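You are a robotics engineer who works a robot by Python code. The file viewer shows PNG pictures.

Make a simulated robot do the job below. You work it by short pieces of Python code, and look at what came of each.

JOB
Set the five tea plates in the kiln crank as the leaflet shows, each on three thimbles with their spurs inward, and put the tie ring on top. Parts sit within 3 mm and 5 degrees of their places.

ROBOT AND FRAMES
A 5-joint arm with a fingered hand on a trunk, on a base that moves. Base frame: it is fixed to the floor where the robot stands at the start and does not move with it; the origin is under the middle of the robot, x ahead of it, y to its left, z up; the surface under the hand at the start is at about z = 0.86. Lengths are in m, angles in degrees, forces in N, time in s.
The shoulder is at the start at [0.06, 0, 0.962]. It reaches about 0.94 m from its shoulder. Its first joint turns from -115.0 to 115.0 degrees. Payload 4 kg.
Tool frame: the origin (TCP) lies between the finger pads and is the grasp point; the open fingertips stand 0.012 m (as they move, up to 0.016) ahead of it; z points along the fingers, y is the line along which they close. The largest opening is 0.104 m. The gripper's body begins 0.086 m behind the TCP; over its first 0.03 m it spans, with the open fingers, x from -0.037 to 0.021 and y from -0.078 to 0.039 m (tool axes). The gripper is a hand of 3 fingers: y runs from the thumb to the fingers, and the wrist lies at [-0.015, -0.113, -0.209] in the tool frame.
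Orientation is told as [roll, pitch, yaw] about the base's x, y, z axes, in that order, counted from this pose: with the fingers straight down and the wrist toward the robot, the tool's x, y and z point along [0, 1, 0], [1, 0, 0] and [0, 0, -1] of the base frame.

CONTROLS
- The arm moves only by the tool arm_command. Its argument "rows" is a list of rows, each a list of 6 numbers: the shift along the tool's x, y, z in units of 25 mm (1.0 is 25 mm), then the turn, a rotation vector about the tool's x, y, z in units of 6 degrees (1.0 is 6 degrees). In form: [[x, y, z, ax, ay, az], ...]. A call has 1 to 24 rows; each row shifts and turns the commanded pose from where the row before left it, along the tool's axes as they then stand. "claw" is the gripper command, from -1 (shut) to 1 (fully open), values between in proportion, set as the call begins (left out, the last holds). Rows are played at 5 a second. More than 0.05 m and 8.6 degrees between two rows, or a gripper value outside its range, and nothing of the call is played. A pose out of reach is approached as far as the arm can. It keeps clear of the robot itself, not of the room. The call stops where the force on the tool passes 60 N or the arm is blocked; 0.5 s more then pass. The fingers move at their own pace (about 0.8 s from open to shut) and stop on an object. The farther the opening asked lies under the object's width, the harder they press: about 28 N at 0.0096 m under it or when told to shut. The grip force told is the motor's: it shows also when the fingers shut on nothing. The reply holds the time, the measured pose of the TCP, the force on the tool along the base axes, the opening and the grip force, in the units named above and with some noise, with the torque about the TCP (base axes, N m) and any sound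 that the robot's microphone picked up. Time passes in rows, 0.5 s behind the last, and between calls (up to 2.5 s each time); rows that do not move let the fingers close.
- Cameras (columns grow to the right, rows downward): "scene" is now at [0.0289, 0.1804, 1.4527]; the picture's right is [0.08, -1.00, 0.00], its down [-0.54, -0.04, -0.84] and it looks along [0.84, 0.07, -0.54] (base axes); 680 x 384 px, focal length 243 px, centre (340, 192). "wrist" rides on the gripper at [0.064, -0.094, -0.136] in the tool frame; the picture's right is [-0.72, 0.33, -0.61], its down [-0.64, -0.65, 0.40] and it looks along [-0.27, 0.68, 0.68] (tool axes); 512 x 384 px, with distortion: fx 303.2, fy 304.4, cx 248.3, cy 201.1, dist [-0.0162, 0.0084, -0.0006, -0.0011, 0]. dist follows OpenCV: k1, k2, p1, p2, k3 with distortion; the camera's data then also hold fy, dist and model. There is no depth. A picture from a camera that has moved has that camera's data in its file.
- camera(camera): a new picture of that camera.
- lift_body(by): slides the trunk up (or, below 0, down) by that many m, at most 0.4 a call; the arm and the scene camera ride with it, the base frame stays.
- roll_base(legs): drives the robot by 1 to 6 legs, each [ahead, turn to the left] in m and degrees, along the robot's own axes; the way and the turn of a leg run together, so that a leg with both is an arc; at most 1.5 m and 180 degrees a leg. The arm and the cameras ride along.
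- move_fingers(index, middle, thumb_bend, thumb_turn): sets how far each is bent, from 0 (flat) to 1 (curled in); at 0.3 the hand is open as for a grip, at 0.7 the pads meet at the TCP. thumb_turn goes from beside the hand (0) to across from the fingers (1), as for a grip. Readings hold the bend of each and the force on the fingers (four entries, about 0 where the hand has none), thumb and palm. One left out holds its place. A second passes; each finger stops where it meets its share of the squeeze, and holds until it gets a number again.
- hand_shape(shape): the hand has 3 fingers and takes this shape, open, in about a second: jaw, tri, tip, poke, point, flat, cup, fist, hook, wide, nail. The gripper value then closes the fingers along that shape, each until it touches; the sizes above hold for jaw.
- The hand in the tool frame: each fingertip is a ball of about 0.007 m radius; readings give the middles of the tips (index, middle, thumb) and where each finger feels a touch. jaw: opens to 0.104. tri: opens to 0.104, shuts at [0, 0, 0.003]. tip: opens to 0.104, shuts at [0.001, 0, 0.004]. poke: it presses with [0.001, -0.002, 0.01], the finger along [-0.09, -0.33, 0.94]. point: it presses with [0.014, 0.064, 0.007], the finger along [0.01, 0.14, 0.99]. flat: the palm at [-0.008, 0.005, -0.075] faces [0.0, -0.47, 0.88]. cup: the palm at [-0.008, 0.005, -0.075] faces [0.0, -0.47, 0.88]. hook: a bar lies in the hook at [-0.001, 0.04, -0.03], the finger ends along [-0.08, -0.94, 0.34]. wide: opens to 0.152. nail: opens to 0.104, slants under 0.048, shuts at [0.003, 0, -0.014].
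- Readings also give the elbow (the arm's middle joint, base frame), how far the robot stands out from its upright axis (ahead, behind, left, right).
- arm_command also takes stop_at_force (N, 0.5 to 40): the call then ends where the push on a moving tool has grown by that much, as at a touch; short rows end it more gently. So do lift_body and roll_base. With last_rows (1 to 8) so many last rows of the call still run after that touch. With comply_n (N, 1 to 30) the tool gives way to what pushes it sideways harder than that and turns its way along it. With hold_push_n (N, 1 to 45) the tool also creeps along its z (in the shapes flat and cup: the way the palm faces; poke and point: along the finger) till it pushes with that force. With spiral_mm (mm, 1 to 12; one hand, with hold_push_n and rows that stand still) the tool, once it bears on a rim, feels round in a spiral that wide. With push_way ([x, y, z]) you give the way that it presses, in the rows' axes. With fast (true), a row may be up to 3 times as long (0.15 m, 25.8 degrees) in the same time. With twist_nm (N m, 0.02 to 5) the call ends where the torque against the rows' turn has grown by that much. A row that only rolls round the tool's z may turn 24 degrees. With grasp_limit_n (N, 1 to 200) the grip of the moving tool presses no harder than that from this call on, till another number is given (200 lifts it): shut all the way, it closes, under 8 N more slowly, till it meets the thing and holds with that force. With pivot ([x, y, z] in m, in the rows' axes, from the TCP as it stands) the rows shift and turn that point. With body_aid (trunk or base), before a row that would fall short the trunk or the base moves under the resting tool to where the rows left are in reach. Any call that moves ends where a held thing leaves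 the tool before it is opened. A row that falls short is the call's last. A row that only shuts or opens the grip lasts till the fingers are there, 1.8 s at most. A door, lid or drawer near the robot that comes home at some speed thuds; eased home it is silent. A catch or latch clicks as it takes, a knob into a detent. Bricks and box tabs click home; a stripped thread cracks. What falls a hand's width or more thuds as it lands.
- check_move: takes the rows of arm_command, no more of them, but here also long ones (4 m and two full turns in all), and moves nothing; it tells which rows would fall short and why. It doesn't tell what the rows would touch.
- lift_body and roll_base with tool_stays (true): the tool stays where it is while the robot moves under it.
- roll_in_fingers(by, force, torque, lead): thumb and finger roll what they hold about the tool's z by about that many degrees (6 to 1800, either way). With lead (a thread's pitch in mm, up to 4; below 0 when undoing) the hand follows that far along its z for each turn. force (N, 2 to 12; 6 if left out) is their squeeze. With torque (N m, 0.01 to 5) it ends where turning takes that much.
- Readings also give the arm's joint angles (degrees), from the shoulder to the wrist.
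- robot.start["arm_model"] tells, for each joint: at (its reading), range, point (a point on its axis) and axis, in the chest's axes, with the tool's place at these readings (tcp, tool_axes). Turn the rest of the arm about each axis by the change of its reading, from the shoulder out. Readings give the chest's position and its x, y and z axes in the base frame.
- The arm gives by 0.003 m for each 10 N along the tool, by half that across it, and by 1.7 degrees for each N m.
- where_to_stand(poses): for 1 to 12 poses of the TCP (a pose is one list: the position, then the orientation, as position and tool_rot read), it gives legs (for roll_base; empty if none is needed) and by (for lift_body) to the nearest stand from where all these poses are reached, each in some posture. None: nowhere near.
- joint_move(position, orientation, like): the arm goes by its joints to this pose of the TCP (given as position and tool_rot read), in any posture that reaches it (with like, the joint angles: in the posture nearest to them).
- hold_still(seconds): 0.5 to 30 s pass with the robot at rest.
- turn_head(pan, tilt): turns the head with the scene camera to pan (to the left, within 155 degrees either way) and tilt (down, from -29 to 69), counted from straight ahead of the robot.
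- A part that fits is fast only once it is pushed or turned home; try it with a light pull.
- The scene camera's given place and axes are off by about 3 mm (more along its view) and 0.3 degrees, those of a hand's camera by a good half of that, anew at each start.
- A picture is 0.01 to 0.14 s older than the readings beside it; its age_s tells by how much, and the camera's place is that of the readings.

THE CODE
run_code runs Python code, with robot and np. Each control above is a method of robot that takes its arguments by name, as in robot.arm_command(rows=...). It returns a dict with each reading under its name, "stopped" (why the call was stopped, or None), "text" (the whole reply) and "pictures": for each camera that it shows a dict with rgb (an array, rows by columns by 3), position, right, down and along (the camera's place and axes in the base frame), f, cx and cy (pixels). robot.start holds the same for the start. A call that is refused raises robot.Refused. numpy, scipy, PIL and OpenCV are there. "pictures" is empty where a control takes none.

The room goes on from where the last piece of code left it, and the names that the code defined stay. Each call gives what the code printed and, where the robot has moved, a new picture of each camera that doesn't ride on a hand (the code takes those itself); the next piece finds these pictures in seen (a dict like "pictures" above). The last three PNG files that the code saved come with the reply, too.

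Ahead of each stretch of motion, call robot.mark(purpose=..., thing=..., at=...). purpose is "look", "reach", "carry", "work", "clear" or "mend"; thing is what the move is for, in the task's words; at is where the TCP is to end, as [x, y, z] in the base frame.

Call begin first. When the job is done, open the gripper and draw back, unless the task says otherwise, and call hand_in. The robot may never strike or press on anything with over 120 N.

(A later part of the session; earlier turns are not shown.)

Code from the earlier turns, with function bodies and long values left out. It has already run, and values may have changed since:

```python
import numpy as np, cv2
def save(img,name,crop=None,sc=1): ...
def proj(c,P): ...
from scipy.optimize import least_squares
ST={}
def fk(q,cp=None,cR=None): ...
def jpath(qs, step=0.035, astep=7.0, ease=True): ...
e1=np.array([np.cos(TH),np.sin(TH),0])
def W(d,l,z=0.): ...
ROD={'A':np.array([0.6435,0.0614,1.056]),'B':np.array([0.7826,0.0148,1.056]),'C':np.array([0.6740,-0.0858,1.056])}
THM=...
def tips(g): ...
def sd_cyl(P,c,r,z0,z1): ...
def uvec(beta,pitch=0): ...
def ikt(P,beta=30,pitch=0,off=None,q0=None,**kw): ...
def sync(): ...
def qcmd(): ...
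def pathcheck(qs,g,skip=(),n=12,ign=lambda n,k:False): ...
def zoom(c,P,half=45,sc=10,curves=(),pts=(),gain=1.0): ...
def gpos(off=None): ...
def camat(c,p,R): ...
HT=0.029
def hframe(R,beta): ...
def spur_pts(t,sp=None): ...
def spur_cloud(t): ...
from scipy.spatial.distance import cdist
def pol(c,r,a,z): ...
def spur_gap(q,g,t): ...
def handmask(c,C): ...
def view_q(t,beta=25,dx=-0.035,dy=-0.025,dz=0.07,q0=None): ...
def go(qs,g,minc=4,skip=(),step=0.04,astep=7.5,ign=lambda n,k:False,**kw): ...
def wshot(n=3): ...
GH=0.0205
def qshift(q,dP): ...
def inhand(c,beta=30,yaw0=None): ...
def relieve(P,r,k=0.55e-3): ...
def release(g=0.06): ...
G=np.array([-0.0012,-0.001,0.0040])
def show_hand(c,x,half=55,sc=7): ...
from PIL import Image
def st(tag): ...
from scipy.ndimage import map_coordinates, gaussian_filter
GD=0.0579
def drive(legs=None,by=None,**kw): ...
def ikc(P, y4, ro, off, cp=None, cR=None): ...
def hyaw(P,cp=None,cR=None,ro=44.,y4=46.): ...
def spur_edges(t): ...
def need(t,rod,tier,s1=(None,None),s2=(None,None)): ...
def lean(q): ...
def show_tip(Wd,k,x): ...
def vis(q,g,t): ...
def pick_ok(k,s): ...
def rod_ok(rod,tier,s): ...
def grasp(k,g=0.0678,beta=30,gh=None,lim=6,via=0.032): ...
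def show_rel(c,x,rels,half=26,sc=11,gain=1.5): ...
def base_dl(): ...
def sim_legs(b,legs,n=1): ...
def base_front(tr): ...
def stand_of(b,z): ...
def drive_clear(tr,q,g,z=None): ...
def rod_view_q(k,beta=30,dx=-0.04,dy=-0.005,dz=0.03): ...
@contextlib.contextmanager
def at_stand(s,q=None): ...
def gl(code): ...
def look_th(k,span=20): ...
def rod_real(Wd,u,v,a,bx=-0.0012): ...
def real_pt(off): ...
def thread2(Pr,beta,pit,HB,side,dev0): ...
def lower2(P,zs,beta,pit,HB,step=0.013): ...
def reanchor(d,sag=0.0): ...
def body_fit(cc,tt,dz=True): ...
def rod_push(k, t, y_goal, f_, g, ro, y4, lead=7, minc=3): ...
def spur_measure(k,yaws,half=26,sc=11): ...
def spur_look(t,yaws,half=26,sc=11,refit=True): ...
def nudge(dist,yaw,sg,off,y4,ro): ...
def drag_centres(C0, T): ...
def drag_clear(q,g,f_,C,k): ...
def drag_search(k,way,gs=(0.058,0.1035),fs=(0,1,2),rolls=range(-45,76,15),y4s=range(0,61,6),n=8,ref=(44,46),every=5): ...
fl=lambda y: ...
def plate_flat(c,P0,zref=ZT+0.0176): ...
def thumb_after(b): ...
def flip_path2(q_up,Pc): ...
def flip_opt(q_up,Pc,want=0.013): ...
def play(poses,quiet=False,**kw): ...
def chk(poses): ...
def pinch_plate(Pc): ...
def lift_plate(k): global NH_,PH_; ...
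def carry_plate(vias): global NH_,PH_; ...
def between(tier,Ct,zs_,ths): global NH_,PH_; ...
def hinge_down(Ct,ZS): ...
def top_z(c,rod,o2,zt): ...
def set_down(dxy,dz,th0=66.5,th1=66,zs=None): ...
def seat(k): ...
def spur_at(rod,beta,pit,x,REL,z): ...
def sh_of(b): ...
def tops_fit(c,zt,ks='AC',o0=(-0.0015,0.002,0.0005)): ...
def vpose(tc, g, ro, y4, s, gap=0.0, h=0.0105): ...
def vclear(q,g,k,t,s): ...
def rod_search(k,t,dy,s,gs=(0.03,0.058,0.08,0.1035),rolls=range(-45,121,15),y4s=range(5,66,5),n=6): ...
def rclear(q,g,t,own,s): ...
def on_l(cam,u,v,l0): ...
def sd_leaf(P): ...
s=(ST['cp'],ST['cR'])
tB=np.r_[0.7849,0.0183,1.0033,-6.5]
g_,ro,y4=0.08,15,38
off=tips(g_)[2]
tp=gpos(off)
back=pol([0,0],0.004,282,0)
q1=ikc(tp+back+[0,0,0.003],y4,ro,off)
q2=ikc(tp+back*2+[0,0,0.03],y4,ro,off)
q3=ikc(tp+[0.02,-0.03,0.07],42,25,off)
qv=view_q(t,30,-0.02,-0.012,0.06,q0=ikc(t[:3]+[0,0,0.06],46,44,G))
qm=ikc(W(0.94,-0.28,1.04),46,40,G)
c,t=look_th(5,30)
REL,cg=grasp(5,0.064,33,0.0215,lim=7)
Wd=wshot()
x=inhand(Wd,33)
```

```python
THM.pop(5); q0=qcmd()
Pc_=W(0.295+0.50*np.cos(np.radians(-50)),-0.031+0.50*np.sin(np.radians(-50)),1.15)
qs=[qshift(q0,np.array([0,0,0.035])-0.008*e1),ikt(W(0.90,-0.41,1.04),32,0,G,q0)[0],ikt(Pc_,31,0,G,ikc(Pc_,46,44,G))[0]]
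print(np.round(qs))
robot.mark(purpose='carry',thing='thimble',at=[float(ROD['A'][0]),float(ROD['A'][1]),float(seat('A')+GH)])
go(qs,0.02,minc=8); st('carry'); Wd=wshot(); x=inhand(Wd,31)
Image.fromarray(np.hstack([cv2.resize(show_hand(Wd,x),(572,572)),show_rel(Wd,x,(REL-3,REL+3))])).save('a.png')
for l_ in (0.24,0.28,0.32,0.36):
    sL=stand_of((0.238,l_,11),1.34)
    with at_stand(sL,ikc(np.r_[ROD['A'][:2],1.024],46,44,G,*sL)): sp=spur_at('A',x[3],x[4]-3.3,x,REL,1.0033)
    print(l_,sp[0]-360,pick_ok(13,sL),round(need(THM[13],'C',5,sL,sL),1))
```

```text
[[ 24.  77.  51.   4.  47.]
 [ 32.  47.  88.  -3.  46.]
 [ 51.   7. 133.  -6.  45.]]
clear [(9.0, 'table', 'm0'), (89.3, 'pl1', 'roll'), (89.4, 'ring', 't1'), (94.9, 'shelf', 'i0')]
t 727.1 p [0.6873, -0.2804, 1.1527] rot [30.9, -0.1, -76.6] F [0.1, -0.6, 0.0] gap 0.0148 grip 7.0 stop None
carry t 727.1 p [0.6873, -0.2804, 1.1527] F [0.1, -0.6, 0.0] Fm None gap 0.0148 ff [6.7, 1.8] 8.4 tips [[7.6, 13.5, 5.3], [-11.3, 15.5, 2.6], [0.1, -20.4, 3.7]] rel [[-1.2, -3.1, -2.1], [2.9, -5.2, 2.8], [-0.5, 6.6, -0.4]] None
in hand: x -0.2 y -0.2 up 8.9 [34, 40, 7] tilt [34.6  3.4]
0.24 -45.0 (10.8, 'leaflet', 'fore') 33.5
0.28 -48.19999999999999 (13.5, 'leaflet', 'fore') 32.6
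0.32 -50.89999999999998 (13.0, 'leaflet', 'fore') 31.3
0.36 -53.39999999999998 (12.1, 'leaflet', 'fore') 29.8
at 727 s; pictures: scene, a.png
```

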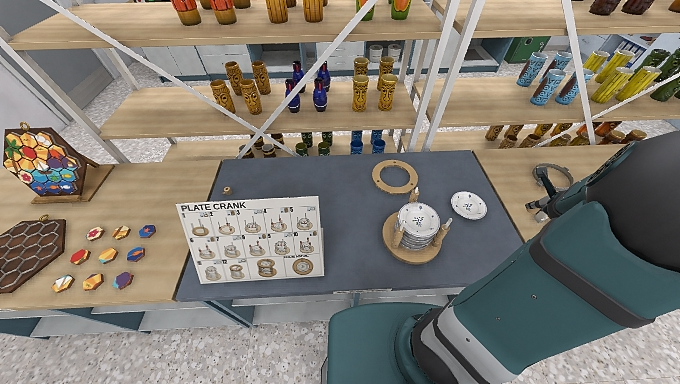

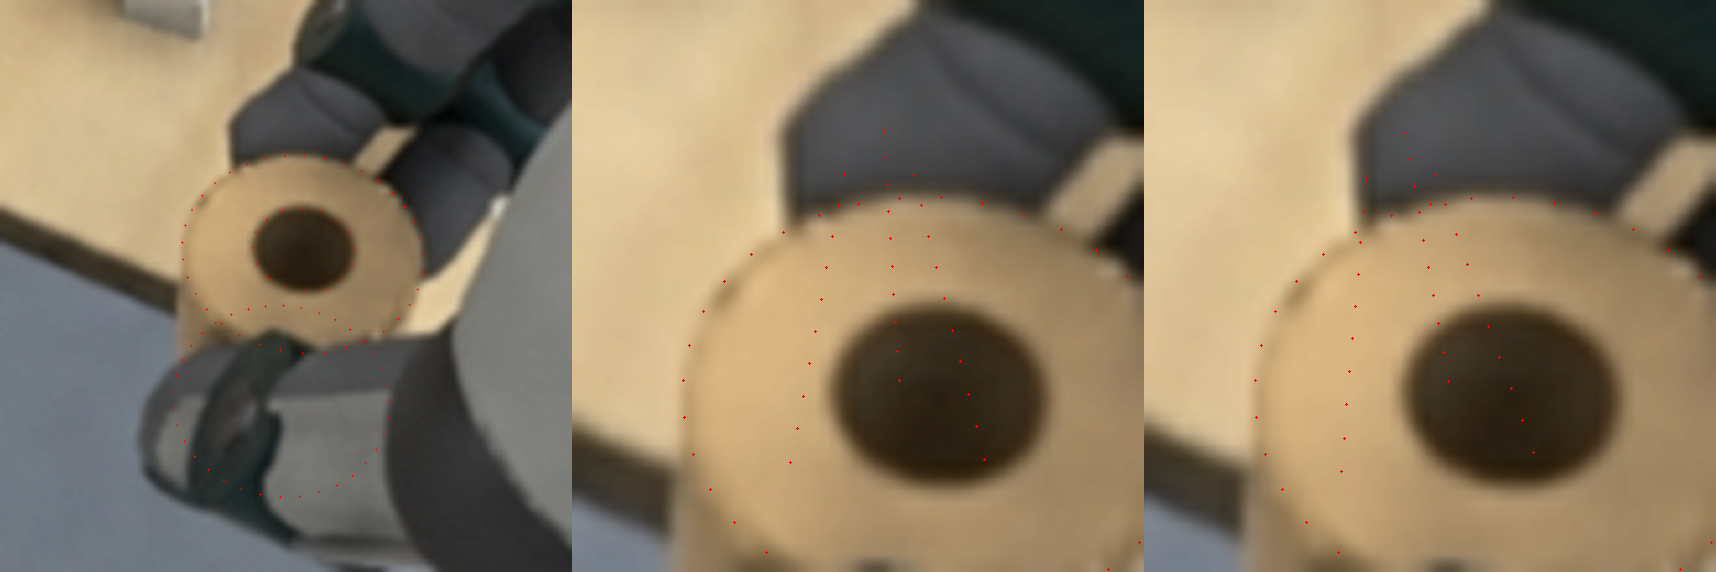

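```python
b0=base_dl(); goal=np.array([0.238,0.268,33.])
sL=stand_of(goal,1.335)
with at_stand(sL,ikc(np.r_[ROD['A'][:2],1.024],46,44,G,*sL)): print(spur_at('A',33.8,0,x,REL,1.0033)[0]-360)
print(pick_ok(13,sL),need(THM[13],'C',5,sL,sL),rod_ok('A',5,sL),rod_ok('C',5,sL),ikc(np.r_[ROD['C'][:2],1.024],46,44,G,*sL))
for s1,s3 in ((-0.08,0.10),(-0.10,0.12),(-0.12,0.14)):
    fn=lambda y:[[s1,float(y[0])],[float(y[1]),0.],[s3,float(goal[2]-b0[2]-y[0])]]
    sol=least_squares(lambda y:(sim_legs(b0,fn(y))[-1]-goal)[:2],[85.,0.25],x_scale=[10,0.1]).x; legs=fn(sol); tr=sim_legs(b0,legs)
    print(np.round(legs,3).tolist(),round(base_front(tr),3),drive_clear(tr,qcmd(),0.02,1.335))
for s1 in (-0.12,-0.15,-0.18):
    fn=lambda y:[[s1,float(y[0])],[float(y[1]),float(goal[2]-b0[2]-y[0])]]
    sol=least_squares(lambda y:(sim_legs(b0,fn(y))[-1]-goal)[:2],[95.,0.35],x_scale=[10,0.1]).x; legs=fn(sol); tr=sim_legs(b0,legs)
    print(np.round(legs,3).tolist(),round(base_front(tr),3),drive_clear(tr,qcmd(),0.02,1.335))
```

```text
-47.60000000000002
(10.4, 'leaflet', 'fore') 31.38051925368663 (14.4, 'pl4', 'm0') (21.7, 'pl4', 't0') [ 92.15941097  52.43336128 103.97442249 -22.39978377  44.        ]
[[-0.08, 91.089], [0.259, 0.0], [0.1, -55.089]] 0.535 (107.3, 'leaflet', 'm0')
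[[-0.1, 90.255], [0.254, 0.0], [0.12, -54.255]] 0.535 (107.3, 'leaflet', 'm0')
[[-0.12, 89.401], [0.25, 0.0], [0.14, -53.401]] 0.535 (107.7, 'leaflet', 'm0')
[[-0.12, 137.584], [0.436, -101.584]] 0.535 (107.3, 'leaflet', 'm0')
[[-0.15, 134.597], [0.458, -98.597]] 0.535 (107.3, 'leaflet', 'm0')
[[-0.18, 131.533], [0.48, -95.533]] 0.535 (107.4, 'leaflet', 'm0')
at 727 s; pictures: none, as the robot has not moved
```

```python
s1,s3=-0.09,0.11
fn=lambda y:[[s1,float(y[0])],[float(y[1]),0.],[s3,float(goal[2]-b0[2]-y[0])]]
sol=least_squares(lambda y:(sim_legs(b0,fn(y))[-1]-goal)[:2],[85.,0.25],x_scale=[10,0.1]).x; legs=fn(sol); print(np.round(legs,3))
r=drive(by=1.335-ST['cp'][2]); r=drive(legs); print(base_dl()); st('there')
```

```text
[[-9.0000e-02  9.0675e+01]
 [ 2.5700e-01  0.0000e+00]
 [ 1.1000e-01 -5.4675e+01]]
base [0.2358, 0.0225, 8.8] shoulder [ 0.294 -0.031  1.332] dev [-0.4  0.7  1.5] None
base [0.1793, 0.3065, 44.8] shoulder [0.286 0.295 1.332] dev [1.8 1.  1.4] None
[ 0.238  0.263 33.   ]
there t 736.8 p [0.7212, 0.3287, 1.2483] F [0.2, 0.5, 0.7] Fm None gap 0.0137 ff [6.7, 1.8] 8.4 tips [[7.6, 13.5, 5.3], [-10.7, 15.8, 3.8], [1.2, -18.9, 4.0]] rel [[-1.0, -3.3, -1.1], [1.9, -5.3, 1.4], [-1.6, 4.7, -0.5]] None
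at 737 s; pictures: scene
```

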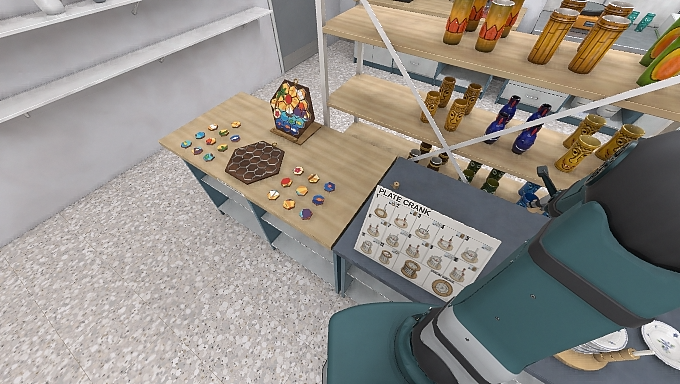

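```python
sync(); ST['cmd']=fk(qcmd())
qv,a,b=rod_view_q('A',33)
go([ikt(W(0.68,0.0,1.18),33,0,G,qv)[0],qv],0.02,minc=8); st('view'); Wd=wshot(); x=inhand(Wd,33); show_tip(Wd,'A',x)
Image.fromarray(show_rel(Wd,x,(REL-3,REL,REL+3))).save('b.png')
```

```text
clear [(56.6, 'rodA', 'i0'), (98.6, 'th7', 'm0'), (100.7, 'sp7', 'm0'), (107.5, 'pl4', 'm0')]
t 739.3 p [0.6, 0.0587, 1.1119] rot [33.2, -0.2, -77.6] F [1.3, 0.3, -0.8] gap 0.0143 grip 7.0 stop None
view t 739.3 p [0.6, 0.0587, 1.1119] F [1.3, 0.3, -0.8] Fm None gap 0.0143 ff [6.6, 1.9] 8.5 tips [[7.6, 13.5, 5.3], [-10.9, 13.7, 2.6], [1.2, -18.9, 4.0]] rel [[-2.4, -2.7, -1.8], [2.3, -4.0, 2.8], [-1.1, 4.8, -1.3]] None
in hand: x -0.1 y 0.2 up 9.2 [60, 40, 24] tilt [33.6  4. ]
tip predicted [178.12 280.62] (153, 255, 16) dev [-3.3 -0.5  1.9]
at 739 s; pictures: scene, a.png, b.png
```

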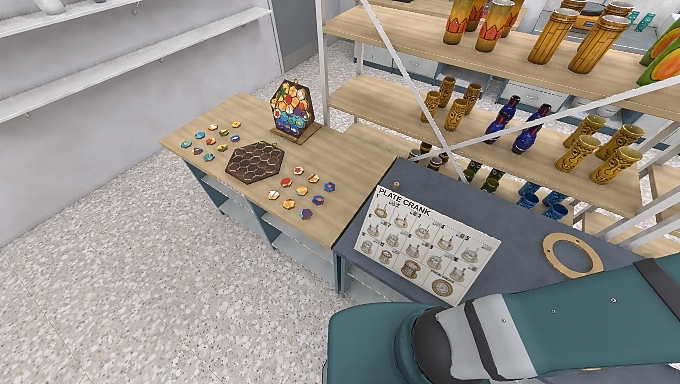

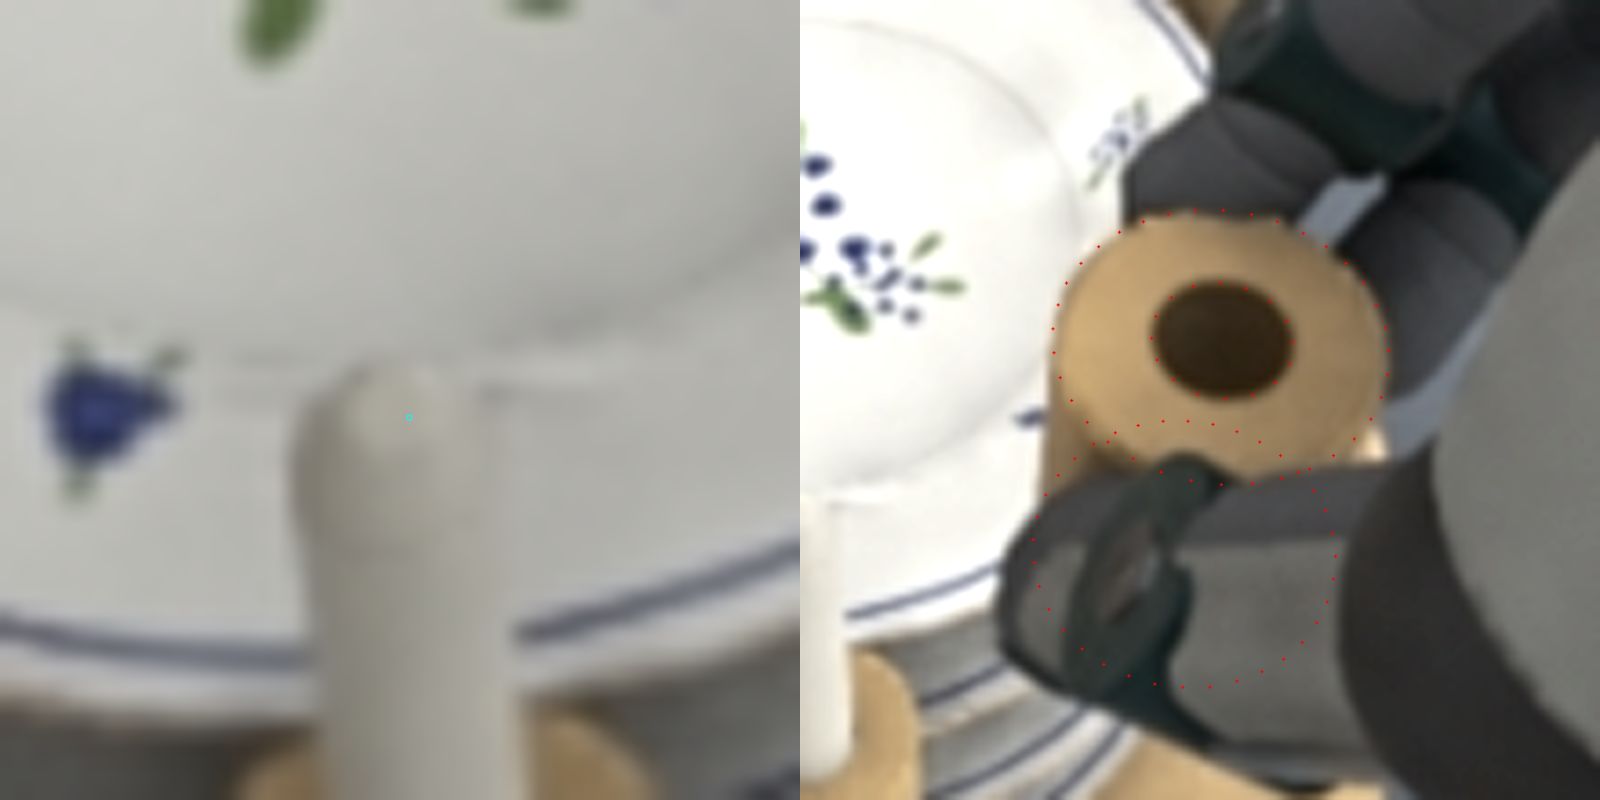

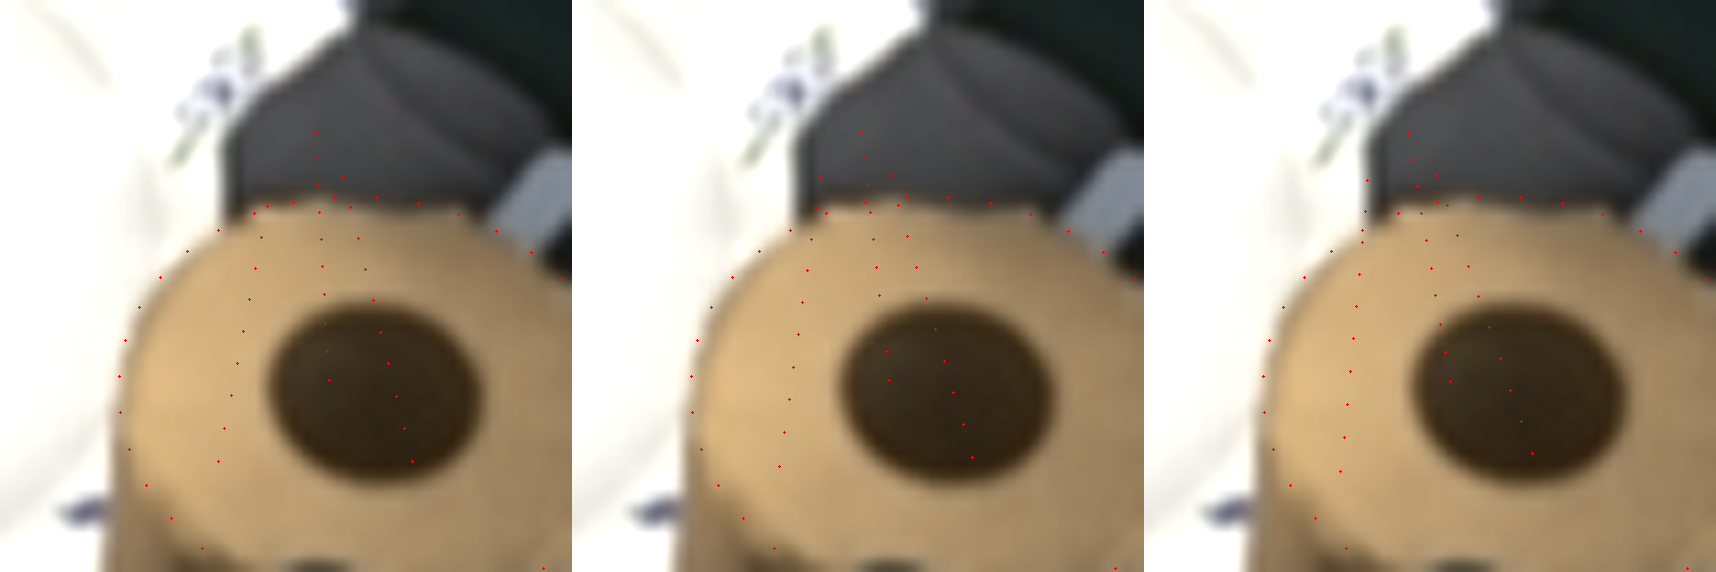

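```python
u_,v_=153+392/16-0.5,255+408/16-0.5
Pr=rod_real(Wd,u_,v_,a,0.0); print(Pr,(Pr-ROD['A'])*1e3)
BETA,PIT=33.5,0.6; HB=x[:3]+HT*uvec(BETA,PIT); print(spur_at('A',BETA,PIT,x,REL,1.0033))
Pr=0.7*Pr+0.3*ROD['A']; reanchor(ST['p']-ST['cmd'][0],-0.001)
P,r=thread2(Pr,BETA,PIT,HB,-0.02*a,np.zeros(3)); st('on tip')
Wd2=wshot(); x2=inhand(Wd2,33); Image.fromarray(cv2.resize(show_hand(Wd2,x2),(572,572))).save('a.png')
```

```text
[0.64259586 0.06541661 1.056     ] [0.97132121 1.45753946 0.        ]
(np.float64(313.6), array([ 83.1,  45.9, 129. , -43.6,  47.3]))
error above the tip [-1.1 -2.1 -1.5]
t 742.7 p [0.6422, 0.0618, 1.0464] rot [33.3, -0.6, -73.8] F [-0.8, 0.0, -0.6] gap 0.0137 grip 6.8 stop None
[-0.11, 0.34, -0.25] real [0.6428 0.0628 1.0226]
on tip t 742.7 p [0.6422, 0.0618, 1.0464] F [-0.8, 0.0, -0.6] Fm [-0.11, 0.34, -0.25] gap 0.0137 ff [7.2, 2.2] 8.2 tips [[6.3, 14.6, 5.1], [-11.2, 15.0, 4.4], [1.2, -18.9, 4.0]] rel [[-1.4, -3.8, -1.1], [1.9, -5.0, 1.0], [-0.7, 5.8, -1.6]] None
in hand: x -0.7 y -0.0 up 9.0 [58, 26, 22] tilt [33.1  3.6]
at 743 s; pictures: scene, a.png
```

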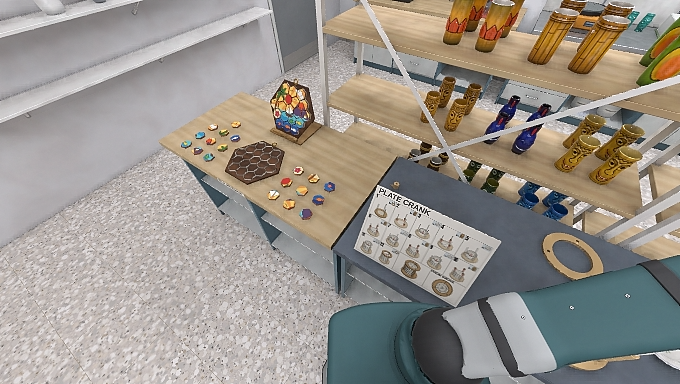

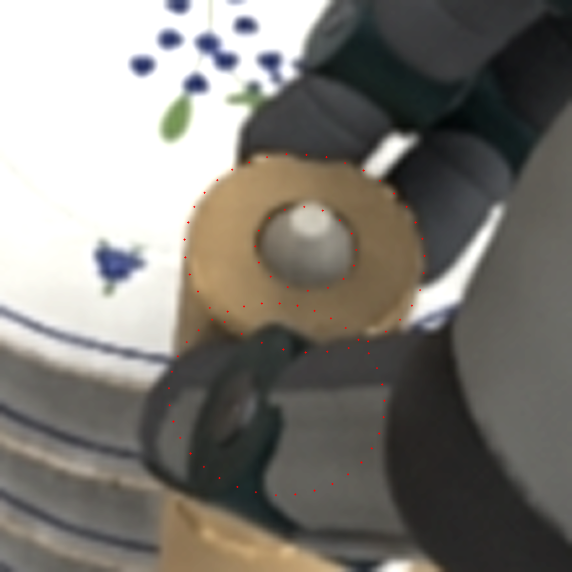

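```python
P=relieve(P,r); zs=seat('A')
r=lower2(P,zs,BETA,PIT,HB); st('seated'); assert abs(real_pt(HB)[2]-1.0033)<0.002
THM[5]=np.r_[ROD['A'][:2],1.0033,-48.]
robot.mark(purpose='clear',thing='thimble',at=list(map(float,gpos()+[0,0,0.1])))
release(GD); c,tf=spur_look(THM[5],(-52,-48,-44))
```

```text
t 745.1 p [0.6419, 0.0636, 1.0273] rot [33.3, -0.6, -73.8] F [-0.2, 0.1, 0.8] gap 0.0137 grip 7.3 stop stopped in row 6: the force on the tool changed by as much as was asked; the commanded pose now lies on the row's line, as far along as the tool got
bottom at [0.6432 0.0666 1.0035] [0.6425 0.0646 1.0035] seat 1.0034999999999998
seated t 745.1 p [0.6419, 0.0636, 1.0273] F [-0.2, 0.1, 0.8] Fm None gap 0.0137 ff [7.3, 2.5] 8.7 tips [[6.3, 14.6, 5.1], [-11.2, 15.0, 4.4], [1.1, -18.9, 3.8]] rel [[-1.0, -3.2, -1.3], [1.1, -5.1, 0.7], [-1.7, 4.8, 0.4]] stopped in row 6: the force on the tool changed by as much as was asked; the commanded pose now lies on the row's line, as far along as the tool got
t 746.7 p [0.6422, 0.0637, 1.027] rot [33.4, -0.7, -73.7] F [-0.3, -0.3, -0.1] gap 0.0566 grip 0.0 stop None
offset [ 0.6  0.6 -0.6] yaw fit -44.1 dev [-0.2 -1.9 -0.3]
at 747 s; pictures: scene, a.png
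```

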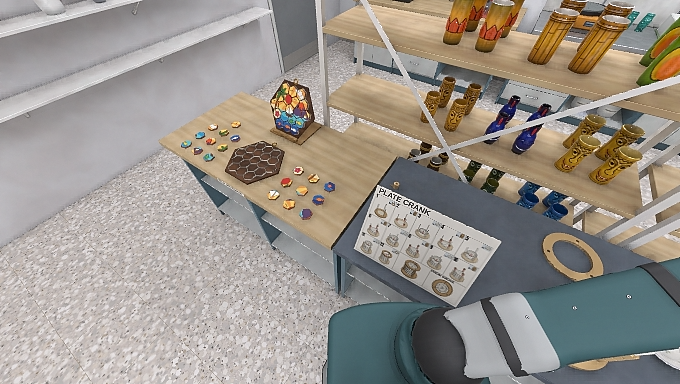

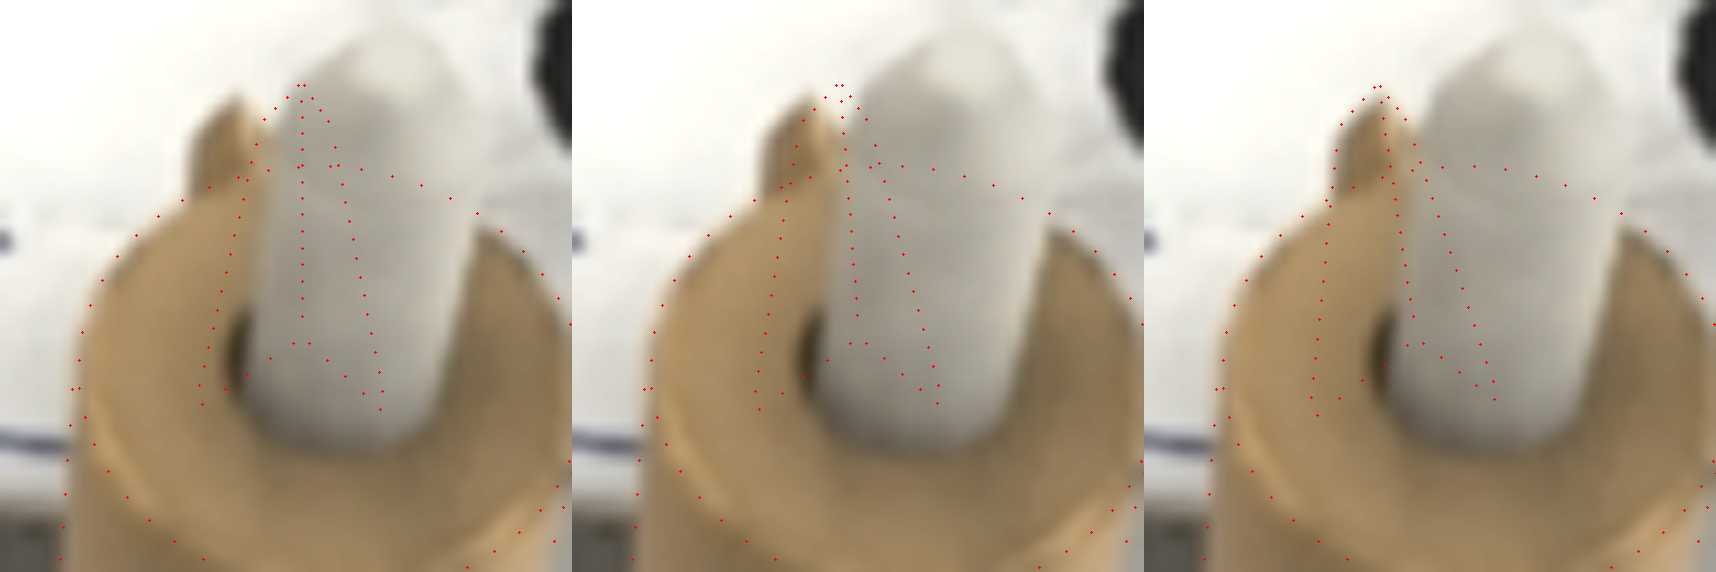

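```python
s=(ST['cp'],ST['cR']); tA=np.r_[ROD['A'][:2]+[0.0006,0.0006],1.0033,-44.3]; THM[5]=tA.copy()
o=rod_search(5,tA,-4,s,gs=(0.058,),rolls=range(20,80,9),y4s=range(36,58,4),n=0)
for (cl,g2,fn,ro2,y42,w_) in o[:12]:
    f2='imt'.index(fn); qe=ikc(pol(tA,0.0265,-48+21,tA[2]+0.0135),y42,ro2,tips(g2)[f2]); print(cl,g2,fn,ro2,y42,w_,vis(qe,g2,tA))
q0=qcmd(); print(q0,lean(q0))
for f2 in range(3):
    v=gpos(tips(0.058)[f2])-tA[:3]; print(f2,np.degrees(np.arctan2(v[1],v[0])).round(1),np.hypot(*v[:2]).round(4),v[2].round(4))
```

```text
-4 23 found
6.6 0.058 m 20 48 ('spur', 'm1') (np.float64(0.56), array([272., 242.]))
6.5 0.058 m 20 44 ('spur', 'm1') (np.float64(0.56), array([271., 242.]))
6.7 0.058 m 20 52 ('spur', 'm1') (np.float64(0.56), array([272., 242.]))
6.9 0.058 m 20 56 ('spur', 'm1') (np.float64(0.53), array([272., 242.]))
6.3 0.058 m 20 40 ('spur', 'm1') (np.float64(0.56), array([271., 242.]))
6.2 0.058 m 20 36 ('spur', 'm1') (np.float64(0.58), array([271., 242.]))
3.9 0.058 m 29 48 ('spur', 'm1') (np.float64(0.5), array([273., 241.]))
4.0 0.058 m 29 52 ('spur', 'm1') (np.float64(0.5), array([274., 241.]))
4.2 0.058 m 29 56 ('spur', 'm1') (np.float64(0.5), array([274., 240.]))
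4.4 0.058 t 20 36 ('own', 't1') (np.float64(0.36), array([219., 336.]))
3.7 0.058 m 29 44 ('spur', 'm1') (np.float64(0.53), array([273., 241.]))
3.6 0.058 m 29 40 ('spur', 'm1') (np.float64(0.53), array([273., 241.]))
[ 82.78629948  45.84478224 129.01526318 -43.60119323  47.24186713] 48.74914780912147
0 -60.9 0.0358 0.0245
1 -83.5 0.0355 0.0147
2 103.6 0.0374 0.0211
at 747 s; pictures: none, as the robot has not moved
```

```python
g_,f_,ro,y4=0.058,1,20,48; off=tips(g_)[f_]
reanchor(ST['p']-ST['cmd'][0],0.0); q0=qcmd()
way_=[ikc(pol(tA,r_,b_,tA[2]+h_),y4,ro_,off) for r_,b_,h_,ro_ in ((0.037,-72,0.026,41),(0.036,-45,0.030,32),(0.032,-18,0.025,24),(0.027,-12,0.0135,20))]
print([(round(rclear(q,g_,tA,f_,s)[0]*1e3,1),)+rclear(q,g_,tA,f_,s)[1:] for q in way_]); pc=pathcheck([q0]+way_,g_); print(pc); assert pc[0][0]>2.5
robot.mark(purpose='mend',thing='thimble',at=list(map(float,fk(way_[-1])[0])))
play(jpath([q0]+way_,step=0.014,astep=6),quiet=True); st('beside')
c,tf=spur_look(THM[5],(-50,-47,-44),half=30,sc=9)
print('gap',spur_gap(ST['q'],g_,tA),((real_pt(off)-gpos(off))*1e3).round(1))
```

```text
[(np.float64(27.8), 'spur', 'i0'), (np.float64(34.0), 'own', 'm0'), (np.float64(26.0), 'own', 'm0'), (np.float64(11.7), 'spur', 'm1')]
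[(4.5, 'sp5', 'm0'), (6.0, 'th5', 'm0'), (10.4, 'rodA', 'm2'), (13.0, 'th7', 'm0')]
beside t 748.6 p [0.6525, 0.0913, 1.0184] F [0.4, 0.0, -0.4] Fm None gap 0.0566 ff [0.0, 0.0] 0.1 tips [[5.4, 36.6, 4.0], [-11.0, 35.5, 3.9], [-0.7, -36.9, 3.1]] rel [None, None, None] None
offset [1.1 1.  0.2] yaw fit -38.8 dev [ 0.5 -1.5  0.3]
gap 0.0023091806210122348 [ 0.5 -1.5  0.5]
at 749 s; pictures: scene, a.png
```

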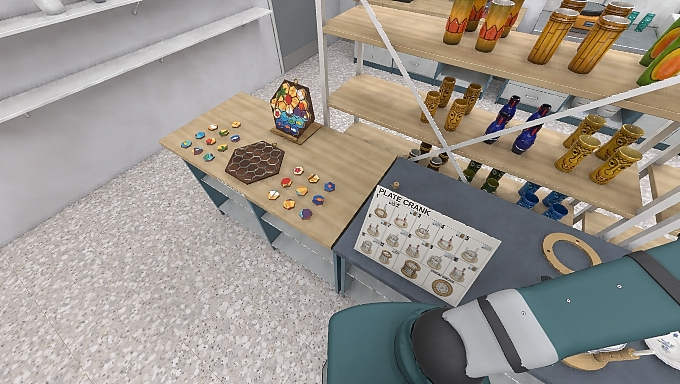

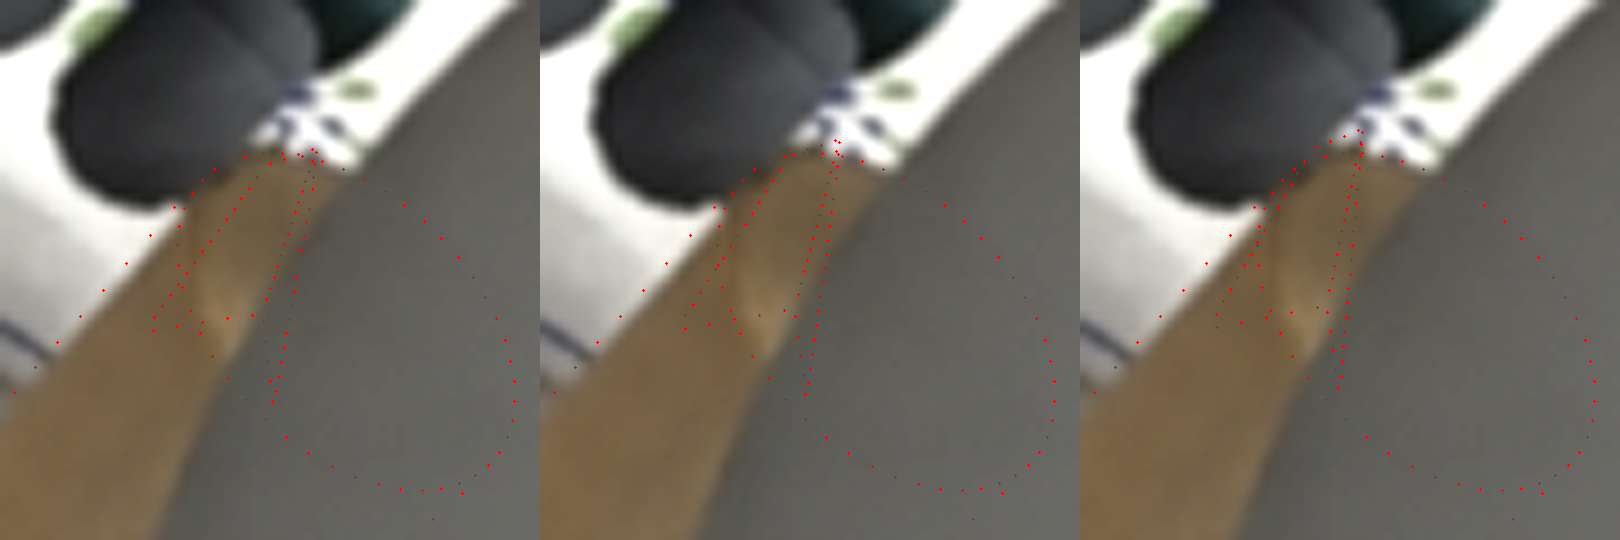

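```python
def contact_yaw(f_,t,sg,n=1):
    X=ST['p']+ST['R']@tips(0.058)[f_]; ys=np.arange(t[3]-15,t[3]+15,0.1)
    gp=np.array([cdist(X[None],spur_cloud(np.r_[t[:3],y_])).min()-0.007 for y_ in ys])
    ok=ys[gp<=0]; return (ok.min() if sg<0 else ok.max()) if len(ok) else None
print('contact yaw now',contact_yaw(1,tA,-1), ST['r']['fingertips'][1],tips(0.058)[1])
cy=contact_yaw(1,tA,-1); need_mm=(cy-(-48.3))*np.radians(1)*0.0255; print(need_mm)
nudge(need_mm*0.8,-44,-1,off,y4,ro); st('nudged'); cy=contact_yaw(1,tA,-1); print('contact yaw',cy)
```

```text
contact yaw now -33.799999999999635 [-0.011, 0.0355, 0.0039] [-0.0108001   0.03584506  0.00439999]
0.006453354909249195
nudged t 749.4 p [0.6473, 0.0879, 1.0185] F [0.5, -0.5, -0.1] Fm None gap 0.0566 ff [0.1, 0.1] 0.1 tips [[5.4, 36.6, 4.0], [-11.0, 35.5, 3.9], [-0.7, -36.9, 3.1]] rel [None, None, None] None
contact yaw -48.599999999999845
at 749 s; pictures: scene
```

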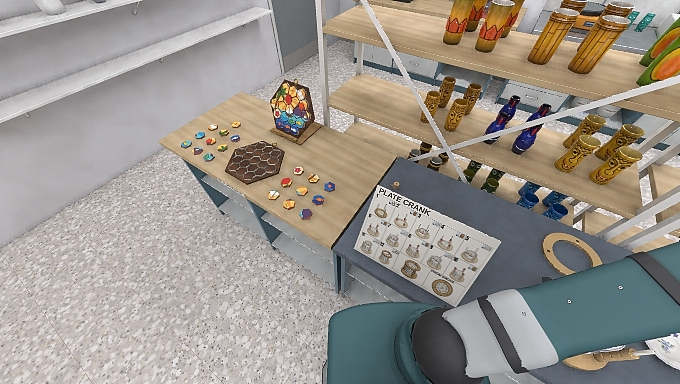

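```python
THM[5]=np.r_[ROD['A'][:2],1.0033,-48.5]
def vis2(q,g,t):
    p,R=fk(q); cc=camat(c,p,R); cc['tool']=(p,R); cc['gap']=g; o=np.array(cc['position'])
    C=np.vstack(spur_edges(t)); uv=proj(cc,C); ok=handmask(cc,C)&(uv[:,0]>3)&(uv[:,0]<508)&(uv[:,1]>3)&(uv[:,1]<380)
    for i,X in enumerate(C):
        S=X+np.linspace(0.002,0.06,40)[:,None]*(o-X)/np.linalg.norm(o-X); ok[i]&=sd_cyl(S,t,0.0125,t[2],t[2]+0.03).min()>0 and sd_cyl(S,t,0.005,t[2],1.056).min()>0
    return round(float(ok.mean()),2),uv.mean(0).round().tolist()
tp=gpos(off); a_,b_=hframe(ST['cmd'][1],15); a_=a_*[1,1,0]; b_=b_*[1,1,0]
for dz in (0.06,0.09):
  for ro_ in (20,40):
    for da in (-0.04,-0.02,0,0.02,0.04):
        print(dz,ro_,da,[(db,vis2(ikc(tp+da*a_+db*b_+[0,0,dz],46,ro_,off),0.058,THM[5])[0]) for db in (-0.06,-0.03,0,0.03,0.06)])
print(a_,b_)
```

```text
0.06 20 -0.04 [(-0.06, 0.0), (-0.03, 0.03), (0, 0.08), (0.03, 0.28), (0.06, 0.53)]
0.06 20 -0.02 [(-0.06, 0.0), (-0.03, 0.14), (0, 0.25), (0.03, 0.44), (0.06, 0.47)]
0.06 20 0 [(-0.06, 0.0), (-0.03, 0.17), (0, 0.31), (0.03, 0.0), (0.06, 0.58)]
0.06 20 0.02 [(-0.06, 0.06), (-0.03, 0.0), (0, 0.0), (0.03, 0.0), (0.06, 0.69)]
0.06 20 0.04 [(-0.06, 0.0), (-0.03, 0.0), (0, 0.0), (0.03, 0.31), (0.06, 0.44)]
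0.06 40 -0.04 [(-0.06, 0.0), (-0.03, 0.08), (0, 0.25), (0.03, 0.25), (0.06, 0.69)]
0.06 40 -0.02 [(-0.06, 0.0), (-0.03, 0.22), (0, 0.36), (0.03, 0.0), (0.06, 0.58)]
0.06 40 0 [(-0.06, 0.0), (-0.03, 0.19), (0, 0.03), (0.03, 0.0), (0.06, 0.75)]
0.06 40 0.02 [(-0.06, 0.0), (-0.03, 0.14), (0, 0.0), (0.03, 0.0), (0.06, 0.81)]
0.06 40 0.04 [(-0.06, 0.0), (-0.03, 0.0), (0, 0.0), (0.03, 0.17), (0.06, 0.81)]
0.09 20 -0.04 [(-0.06, 0.0), (-0.03, 0.06), (0, 0.17), (0.03, 0.39), (0.06, 0.61)]
0.09 20 -0.02 [(-0.06, 0.03), (-0.03, 0.19), (0, 0.33), (0.03, 0.36), (0.06, 0.64)]
0.09 20 0 [(-0.06, 0.14), (-0.03, 0.25), (0, 0.25), (0.03, 0.0), (0.06, 0.69)]
0.09 20 0.02 [(-0.06, 0.17), (-0.03, 0.0), (0, 0.0), (0.03, 0.03), (0.06, 0.56)]
0.09 20 0.04 [(-0.06, 0.0), (-0.03, 0.0), (0, 0.0), (0.03, 0.67), (0.06, 0.06)]
0.09 40 -0.04 [(-0.06, 0.03), (-0.03, 0.14), (0, 0.33), (0.03, 0.0), (0.06, 0.72)]
0.09 40 -0.02 [(-0.06, 0.11), (-0.03, 0.25), (0, 0.42), (0.03, 0.0), (0.06, 0.75)]
0.09 40 0 [(-0.06, 0.03), (-0.03, 0.39), (0, 0.0), (0.03, 0.0), (0.06, 0.78)]
0.09 40 0.02 [(-0.06, 0.31), (-0.03, 0.0), (0, 0.0), (0.03, 0.06), (0.06, 0.72)]
0.09 40 0.04 [(-0.06, 0.0), (-0.03, 0.0), (0, 0.0), (0.03, 0.53), (0.06, 0.58)]
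[ 0.76696986  0.64168108 -0.        ] [ 0.63414282 -0.75756871  0.        ]
at 749 s; pictures: none, as the robot has not moved
```

```python
back=pol([0,0],0.004,-48+90,0)
q1=ikc(tp+back+[0,0,0.003],y4,ro,off); q2=ikc(tp+back*2+[0,0,0.03],y4,23,off); q3=ikc(tp+0.02*a_+0.015*b_+[0,0,0.062],47,32,off); qv=ikc(tp+0.03*a_+0.058*b_+[0,0,0.072],46,40,off)
print(vis2(qv,0.058,THM[5]))
robot.mark(purpose='reach',thing='thimble',at=list(map(float,THM[13][:3]+[0,0,0.0135])))
play([fk(q1)],quiet=True); go([q2,q3,qv],0.058,minc=2,step=0.03,quiet=True)
c,tf=spur_look(THM[5],(-52,-48,-44)); save(c['rgb'],'w.png',sc=2)
```

```text
(0.81, [289.0, 365.0])
clear [(5.9, 'th5', 'm0'), (6.9, 'sp5', 'm0'), (12.2, 'rodA', 'm2'), (14.9, 'th7', 'm0')]
offset [1.2 0.7 0.1] yaw fit -52.2 dev [-0.9 -1.3  1.5]
at 752 s; pictures: scene, a.png, w.png
```

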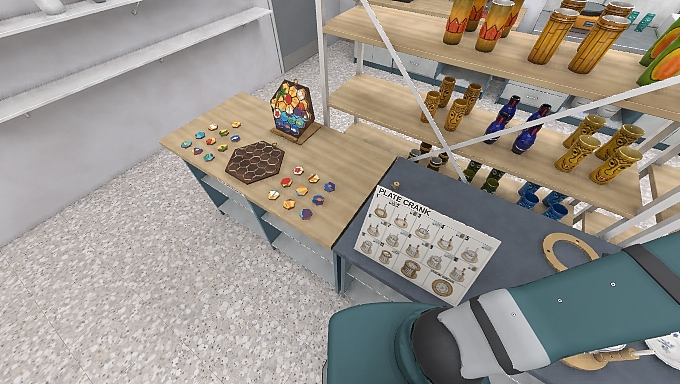

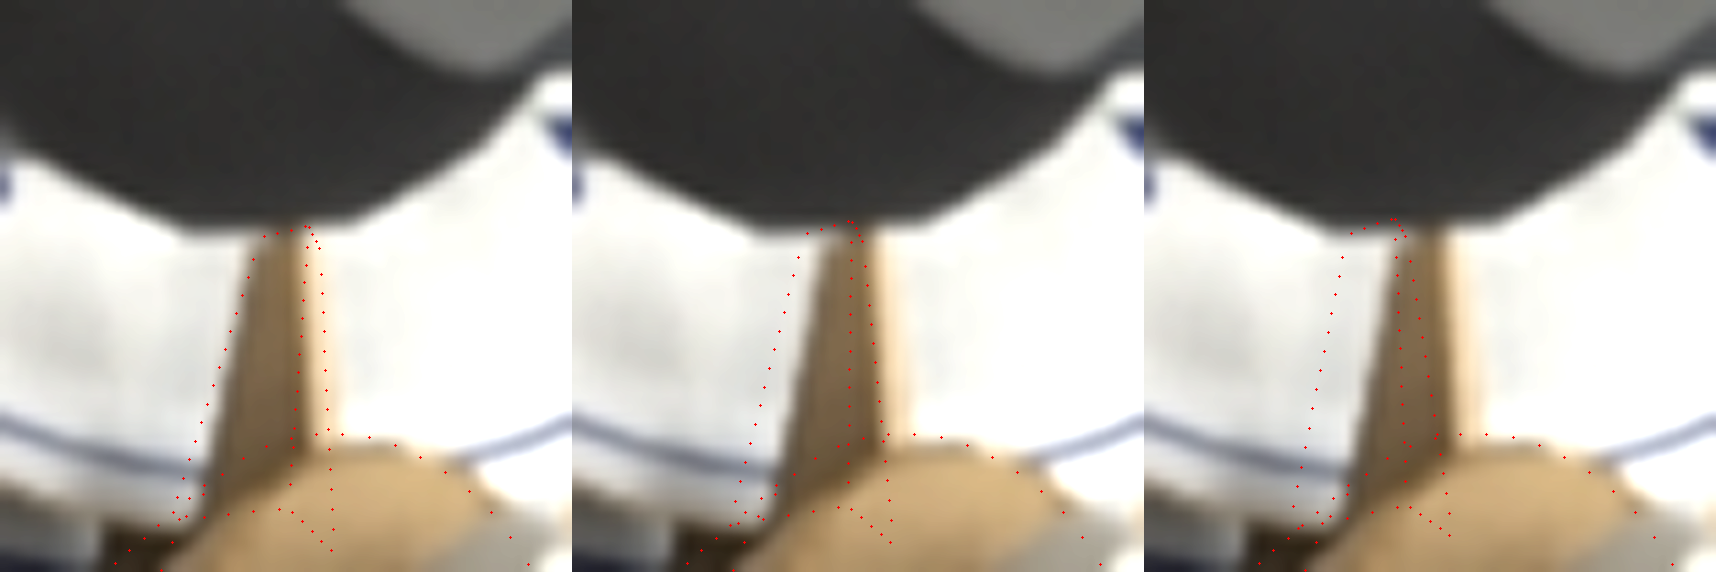

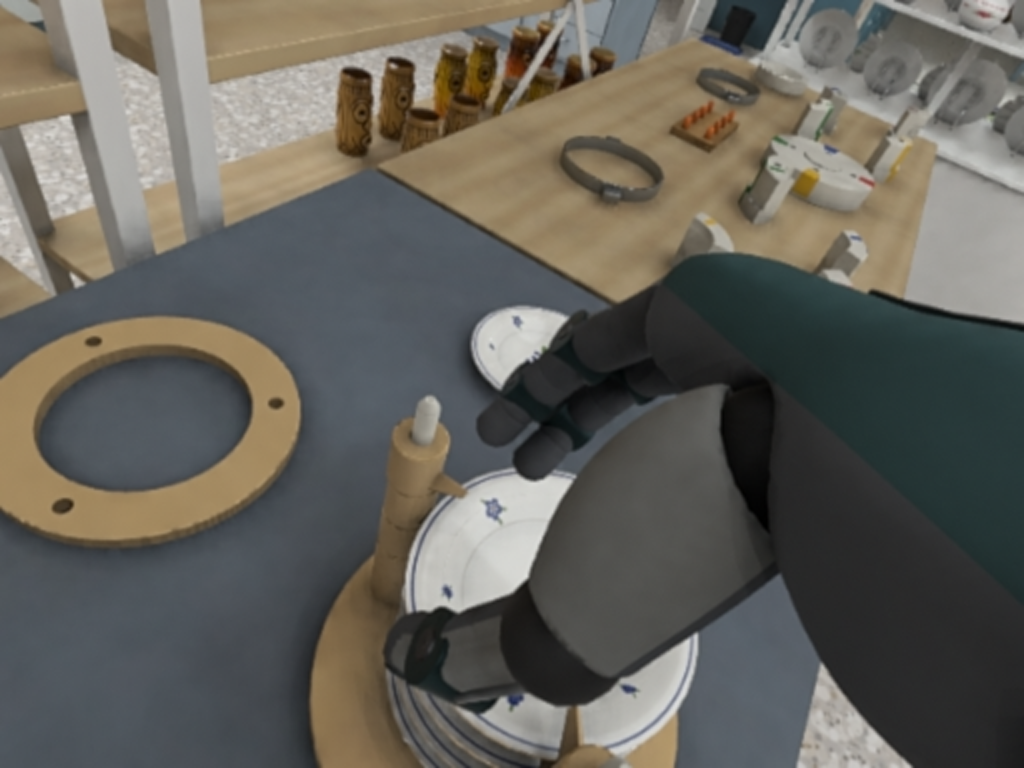

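```python
cam=camat(c,*c['tool']); L=c['rgb'].astype(float); Bc=L[...,2]
def edge_pts(P3,rng=3.5,sgn=None,img=Bc,thr=4):
    uv=proj(cam,P3); out=[]
    for i in range(1,len(uv)-1):
        t_=uv[i+1]-uv[i-1]; n_=np.array([t_[1],-t_[0]])/np.linalg.norm(t_); s_=np.arange(-rng,rng,0.125); X=uv[i]+s_[:,None]*n_
        if X[:,1].max()>382.5 or X[:,0].max()>510: continue
        v=map_coordinates(img,X.T[::-1],order=1); g=np.gradient(gaussian_filter(v,3))*8; j=np.argmax(np.abs(g) if sgn is None else sgn*g)
        if abs(g[j])>thr and 2<j<len(g)-3: out.append((i,n_,X[j],g[j]))
    return out
t0=np.r_[ROD['A'][:2]+[0.0006,0.0003],1.0033,-49.]
circ=lambda t:np.array([pol(t,0.0128,a_,t[2]+0.030) for a_ in range(-130,20,4)])
Ec=edge_pts(circ(t0),thr=25); print(len(Ec),[round(e_[3]) for e_ in Ec])
def ed(t,j): V=spur_pts(t); return np.linspace(V[j],V[j+3],24)
Es=[[e_ for e_ in edge_pts(ed(t0,j),thr=12) if 355<e_[2][1]<372] for j in range(3)]; print([[round(e_[3]) for e_ in E_] for E_ in Es])
Image.fromarray(zoom(cam|{'rgb':c['rgb']},pol(t0,0.013,-48,1.02)[None],24,20,curves=[circ(t0)]+[ed(t0,j) for j in range(3)])).save('a.png')
```

```text
19 [-32, -48, -48, -32, -34, -40, -33, -33, -39, -46, -48, -47, -41, -26, -38, -32, -32, -42, -30]
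[[58, 51, 52, 55, 52, 45, 44, 50, 49, 44, 45, 48, 47, 45, 42], [-29, -37, -37, -37, -38, -40, -41, -40, -39, -38, -38, -38, -39, -38, -39], [-36, -37, -37, -38, -39, -41, -41, -39, -38, -38, -38, -38, -38, -38, -39]]
at 752 s; pictures: a.png
```

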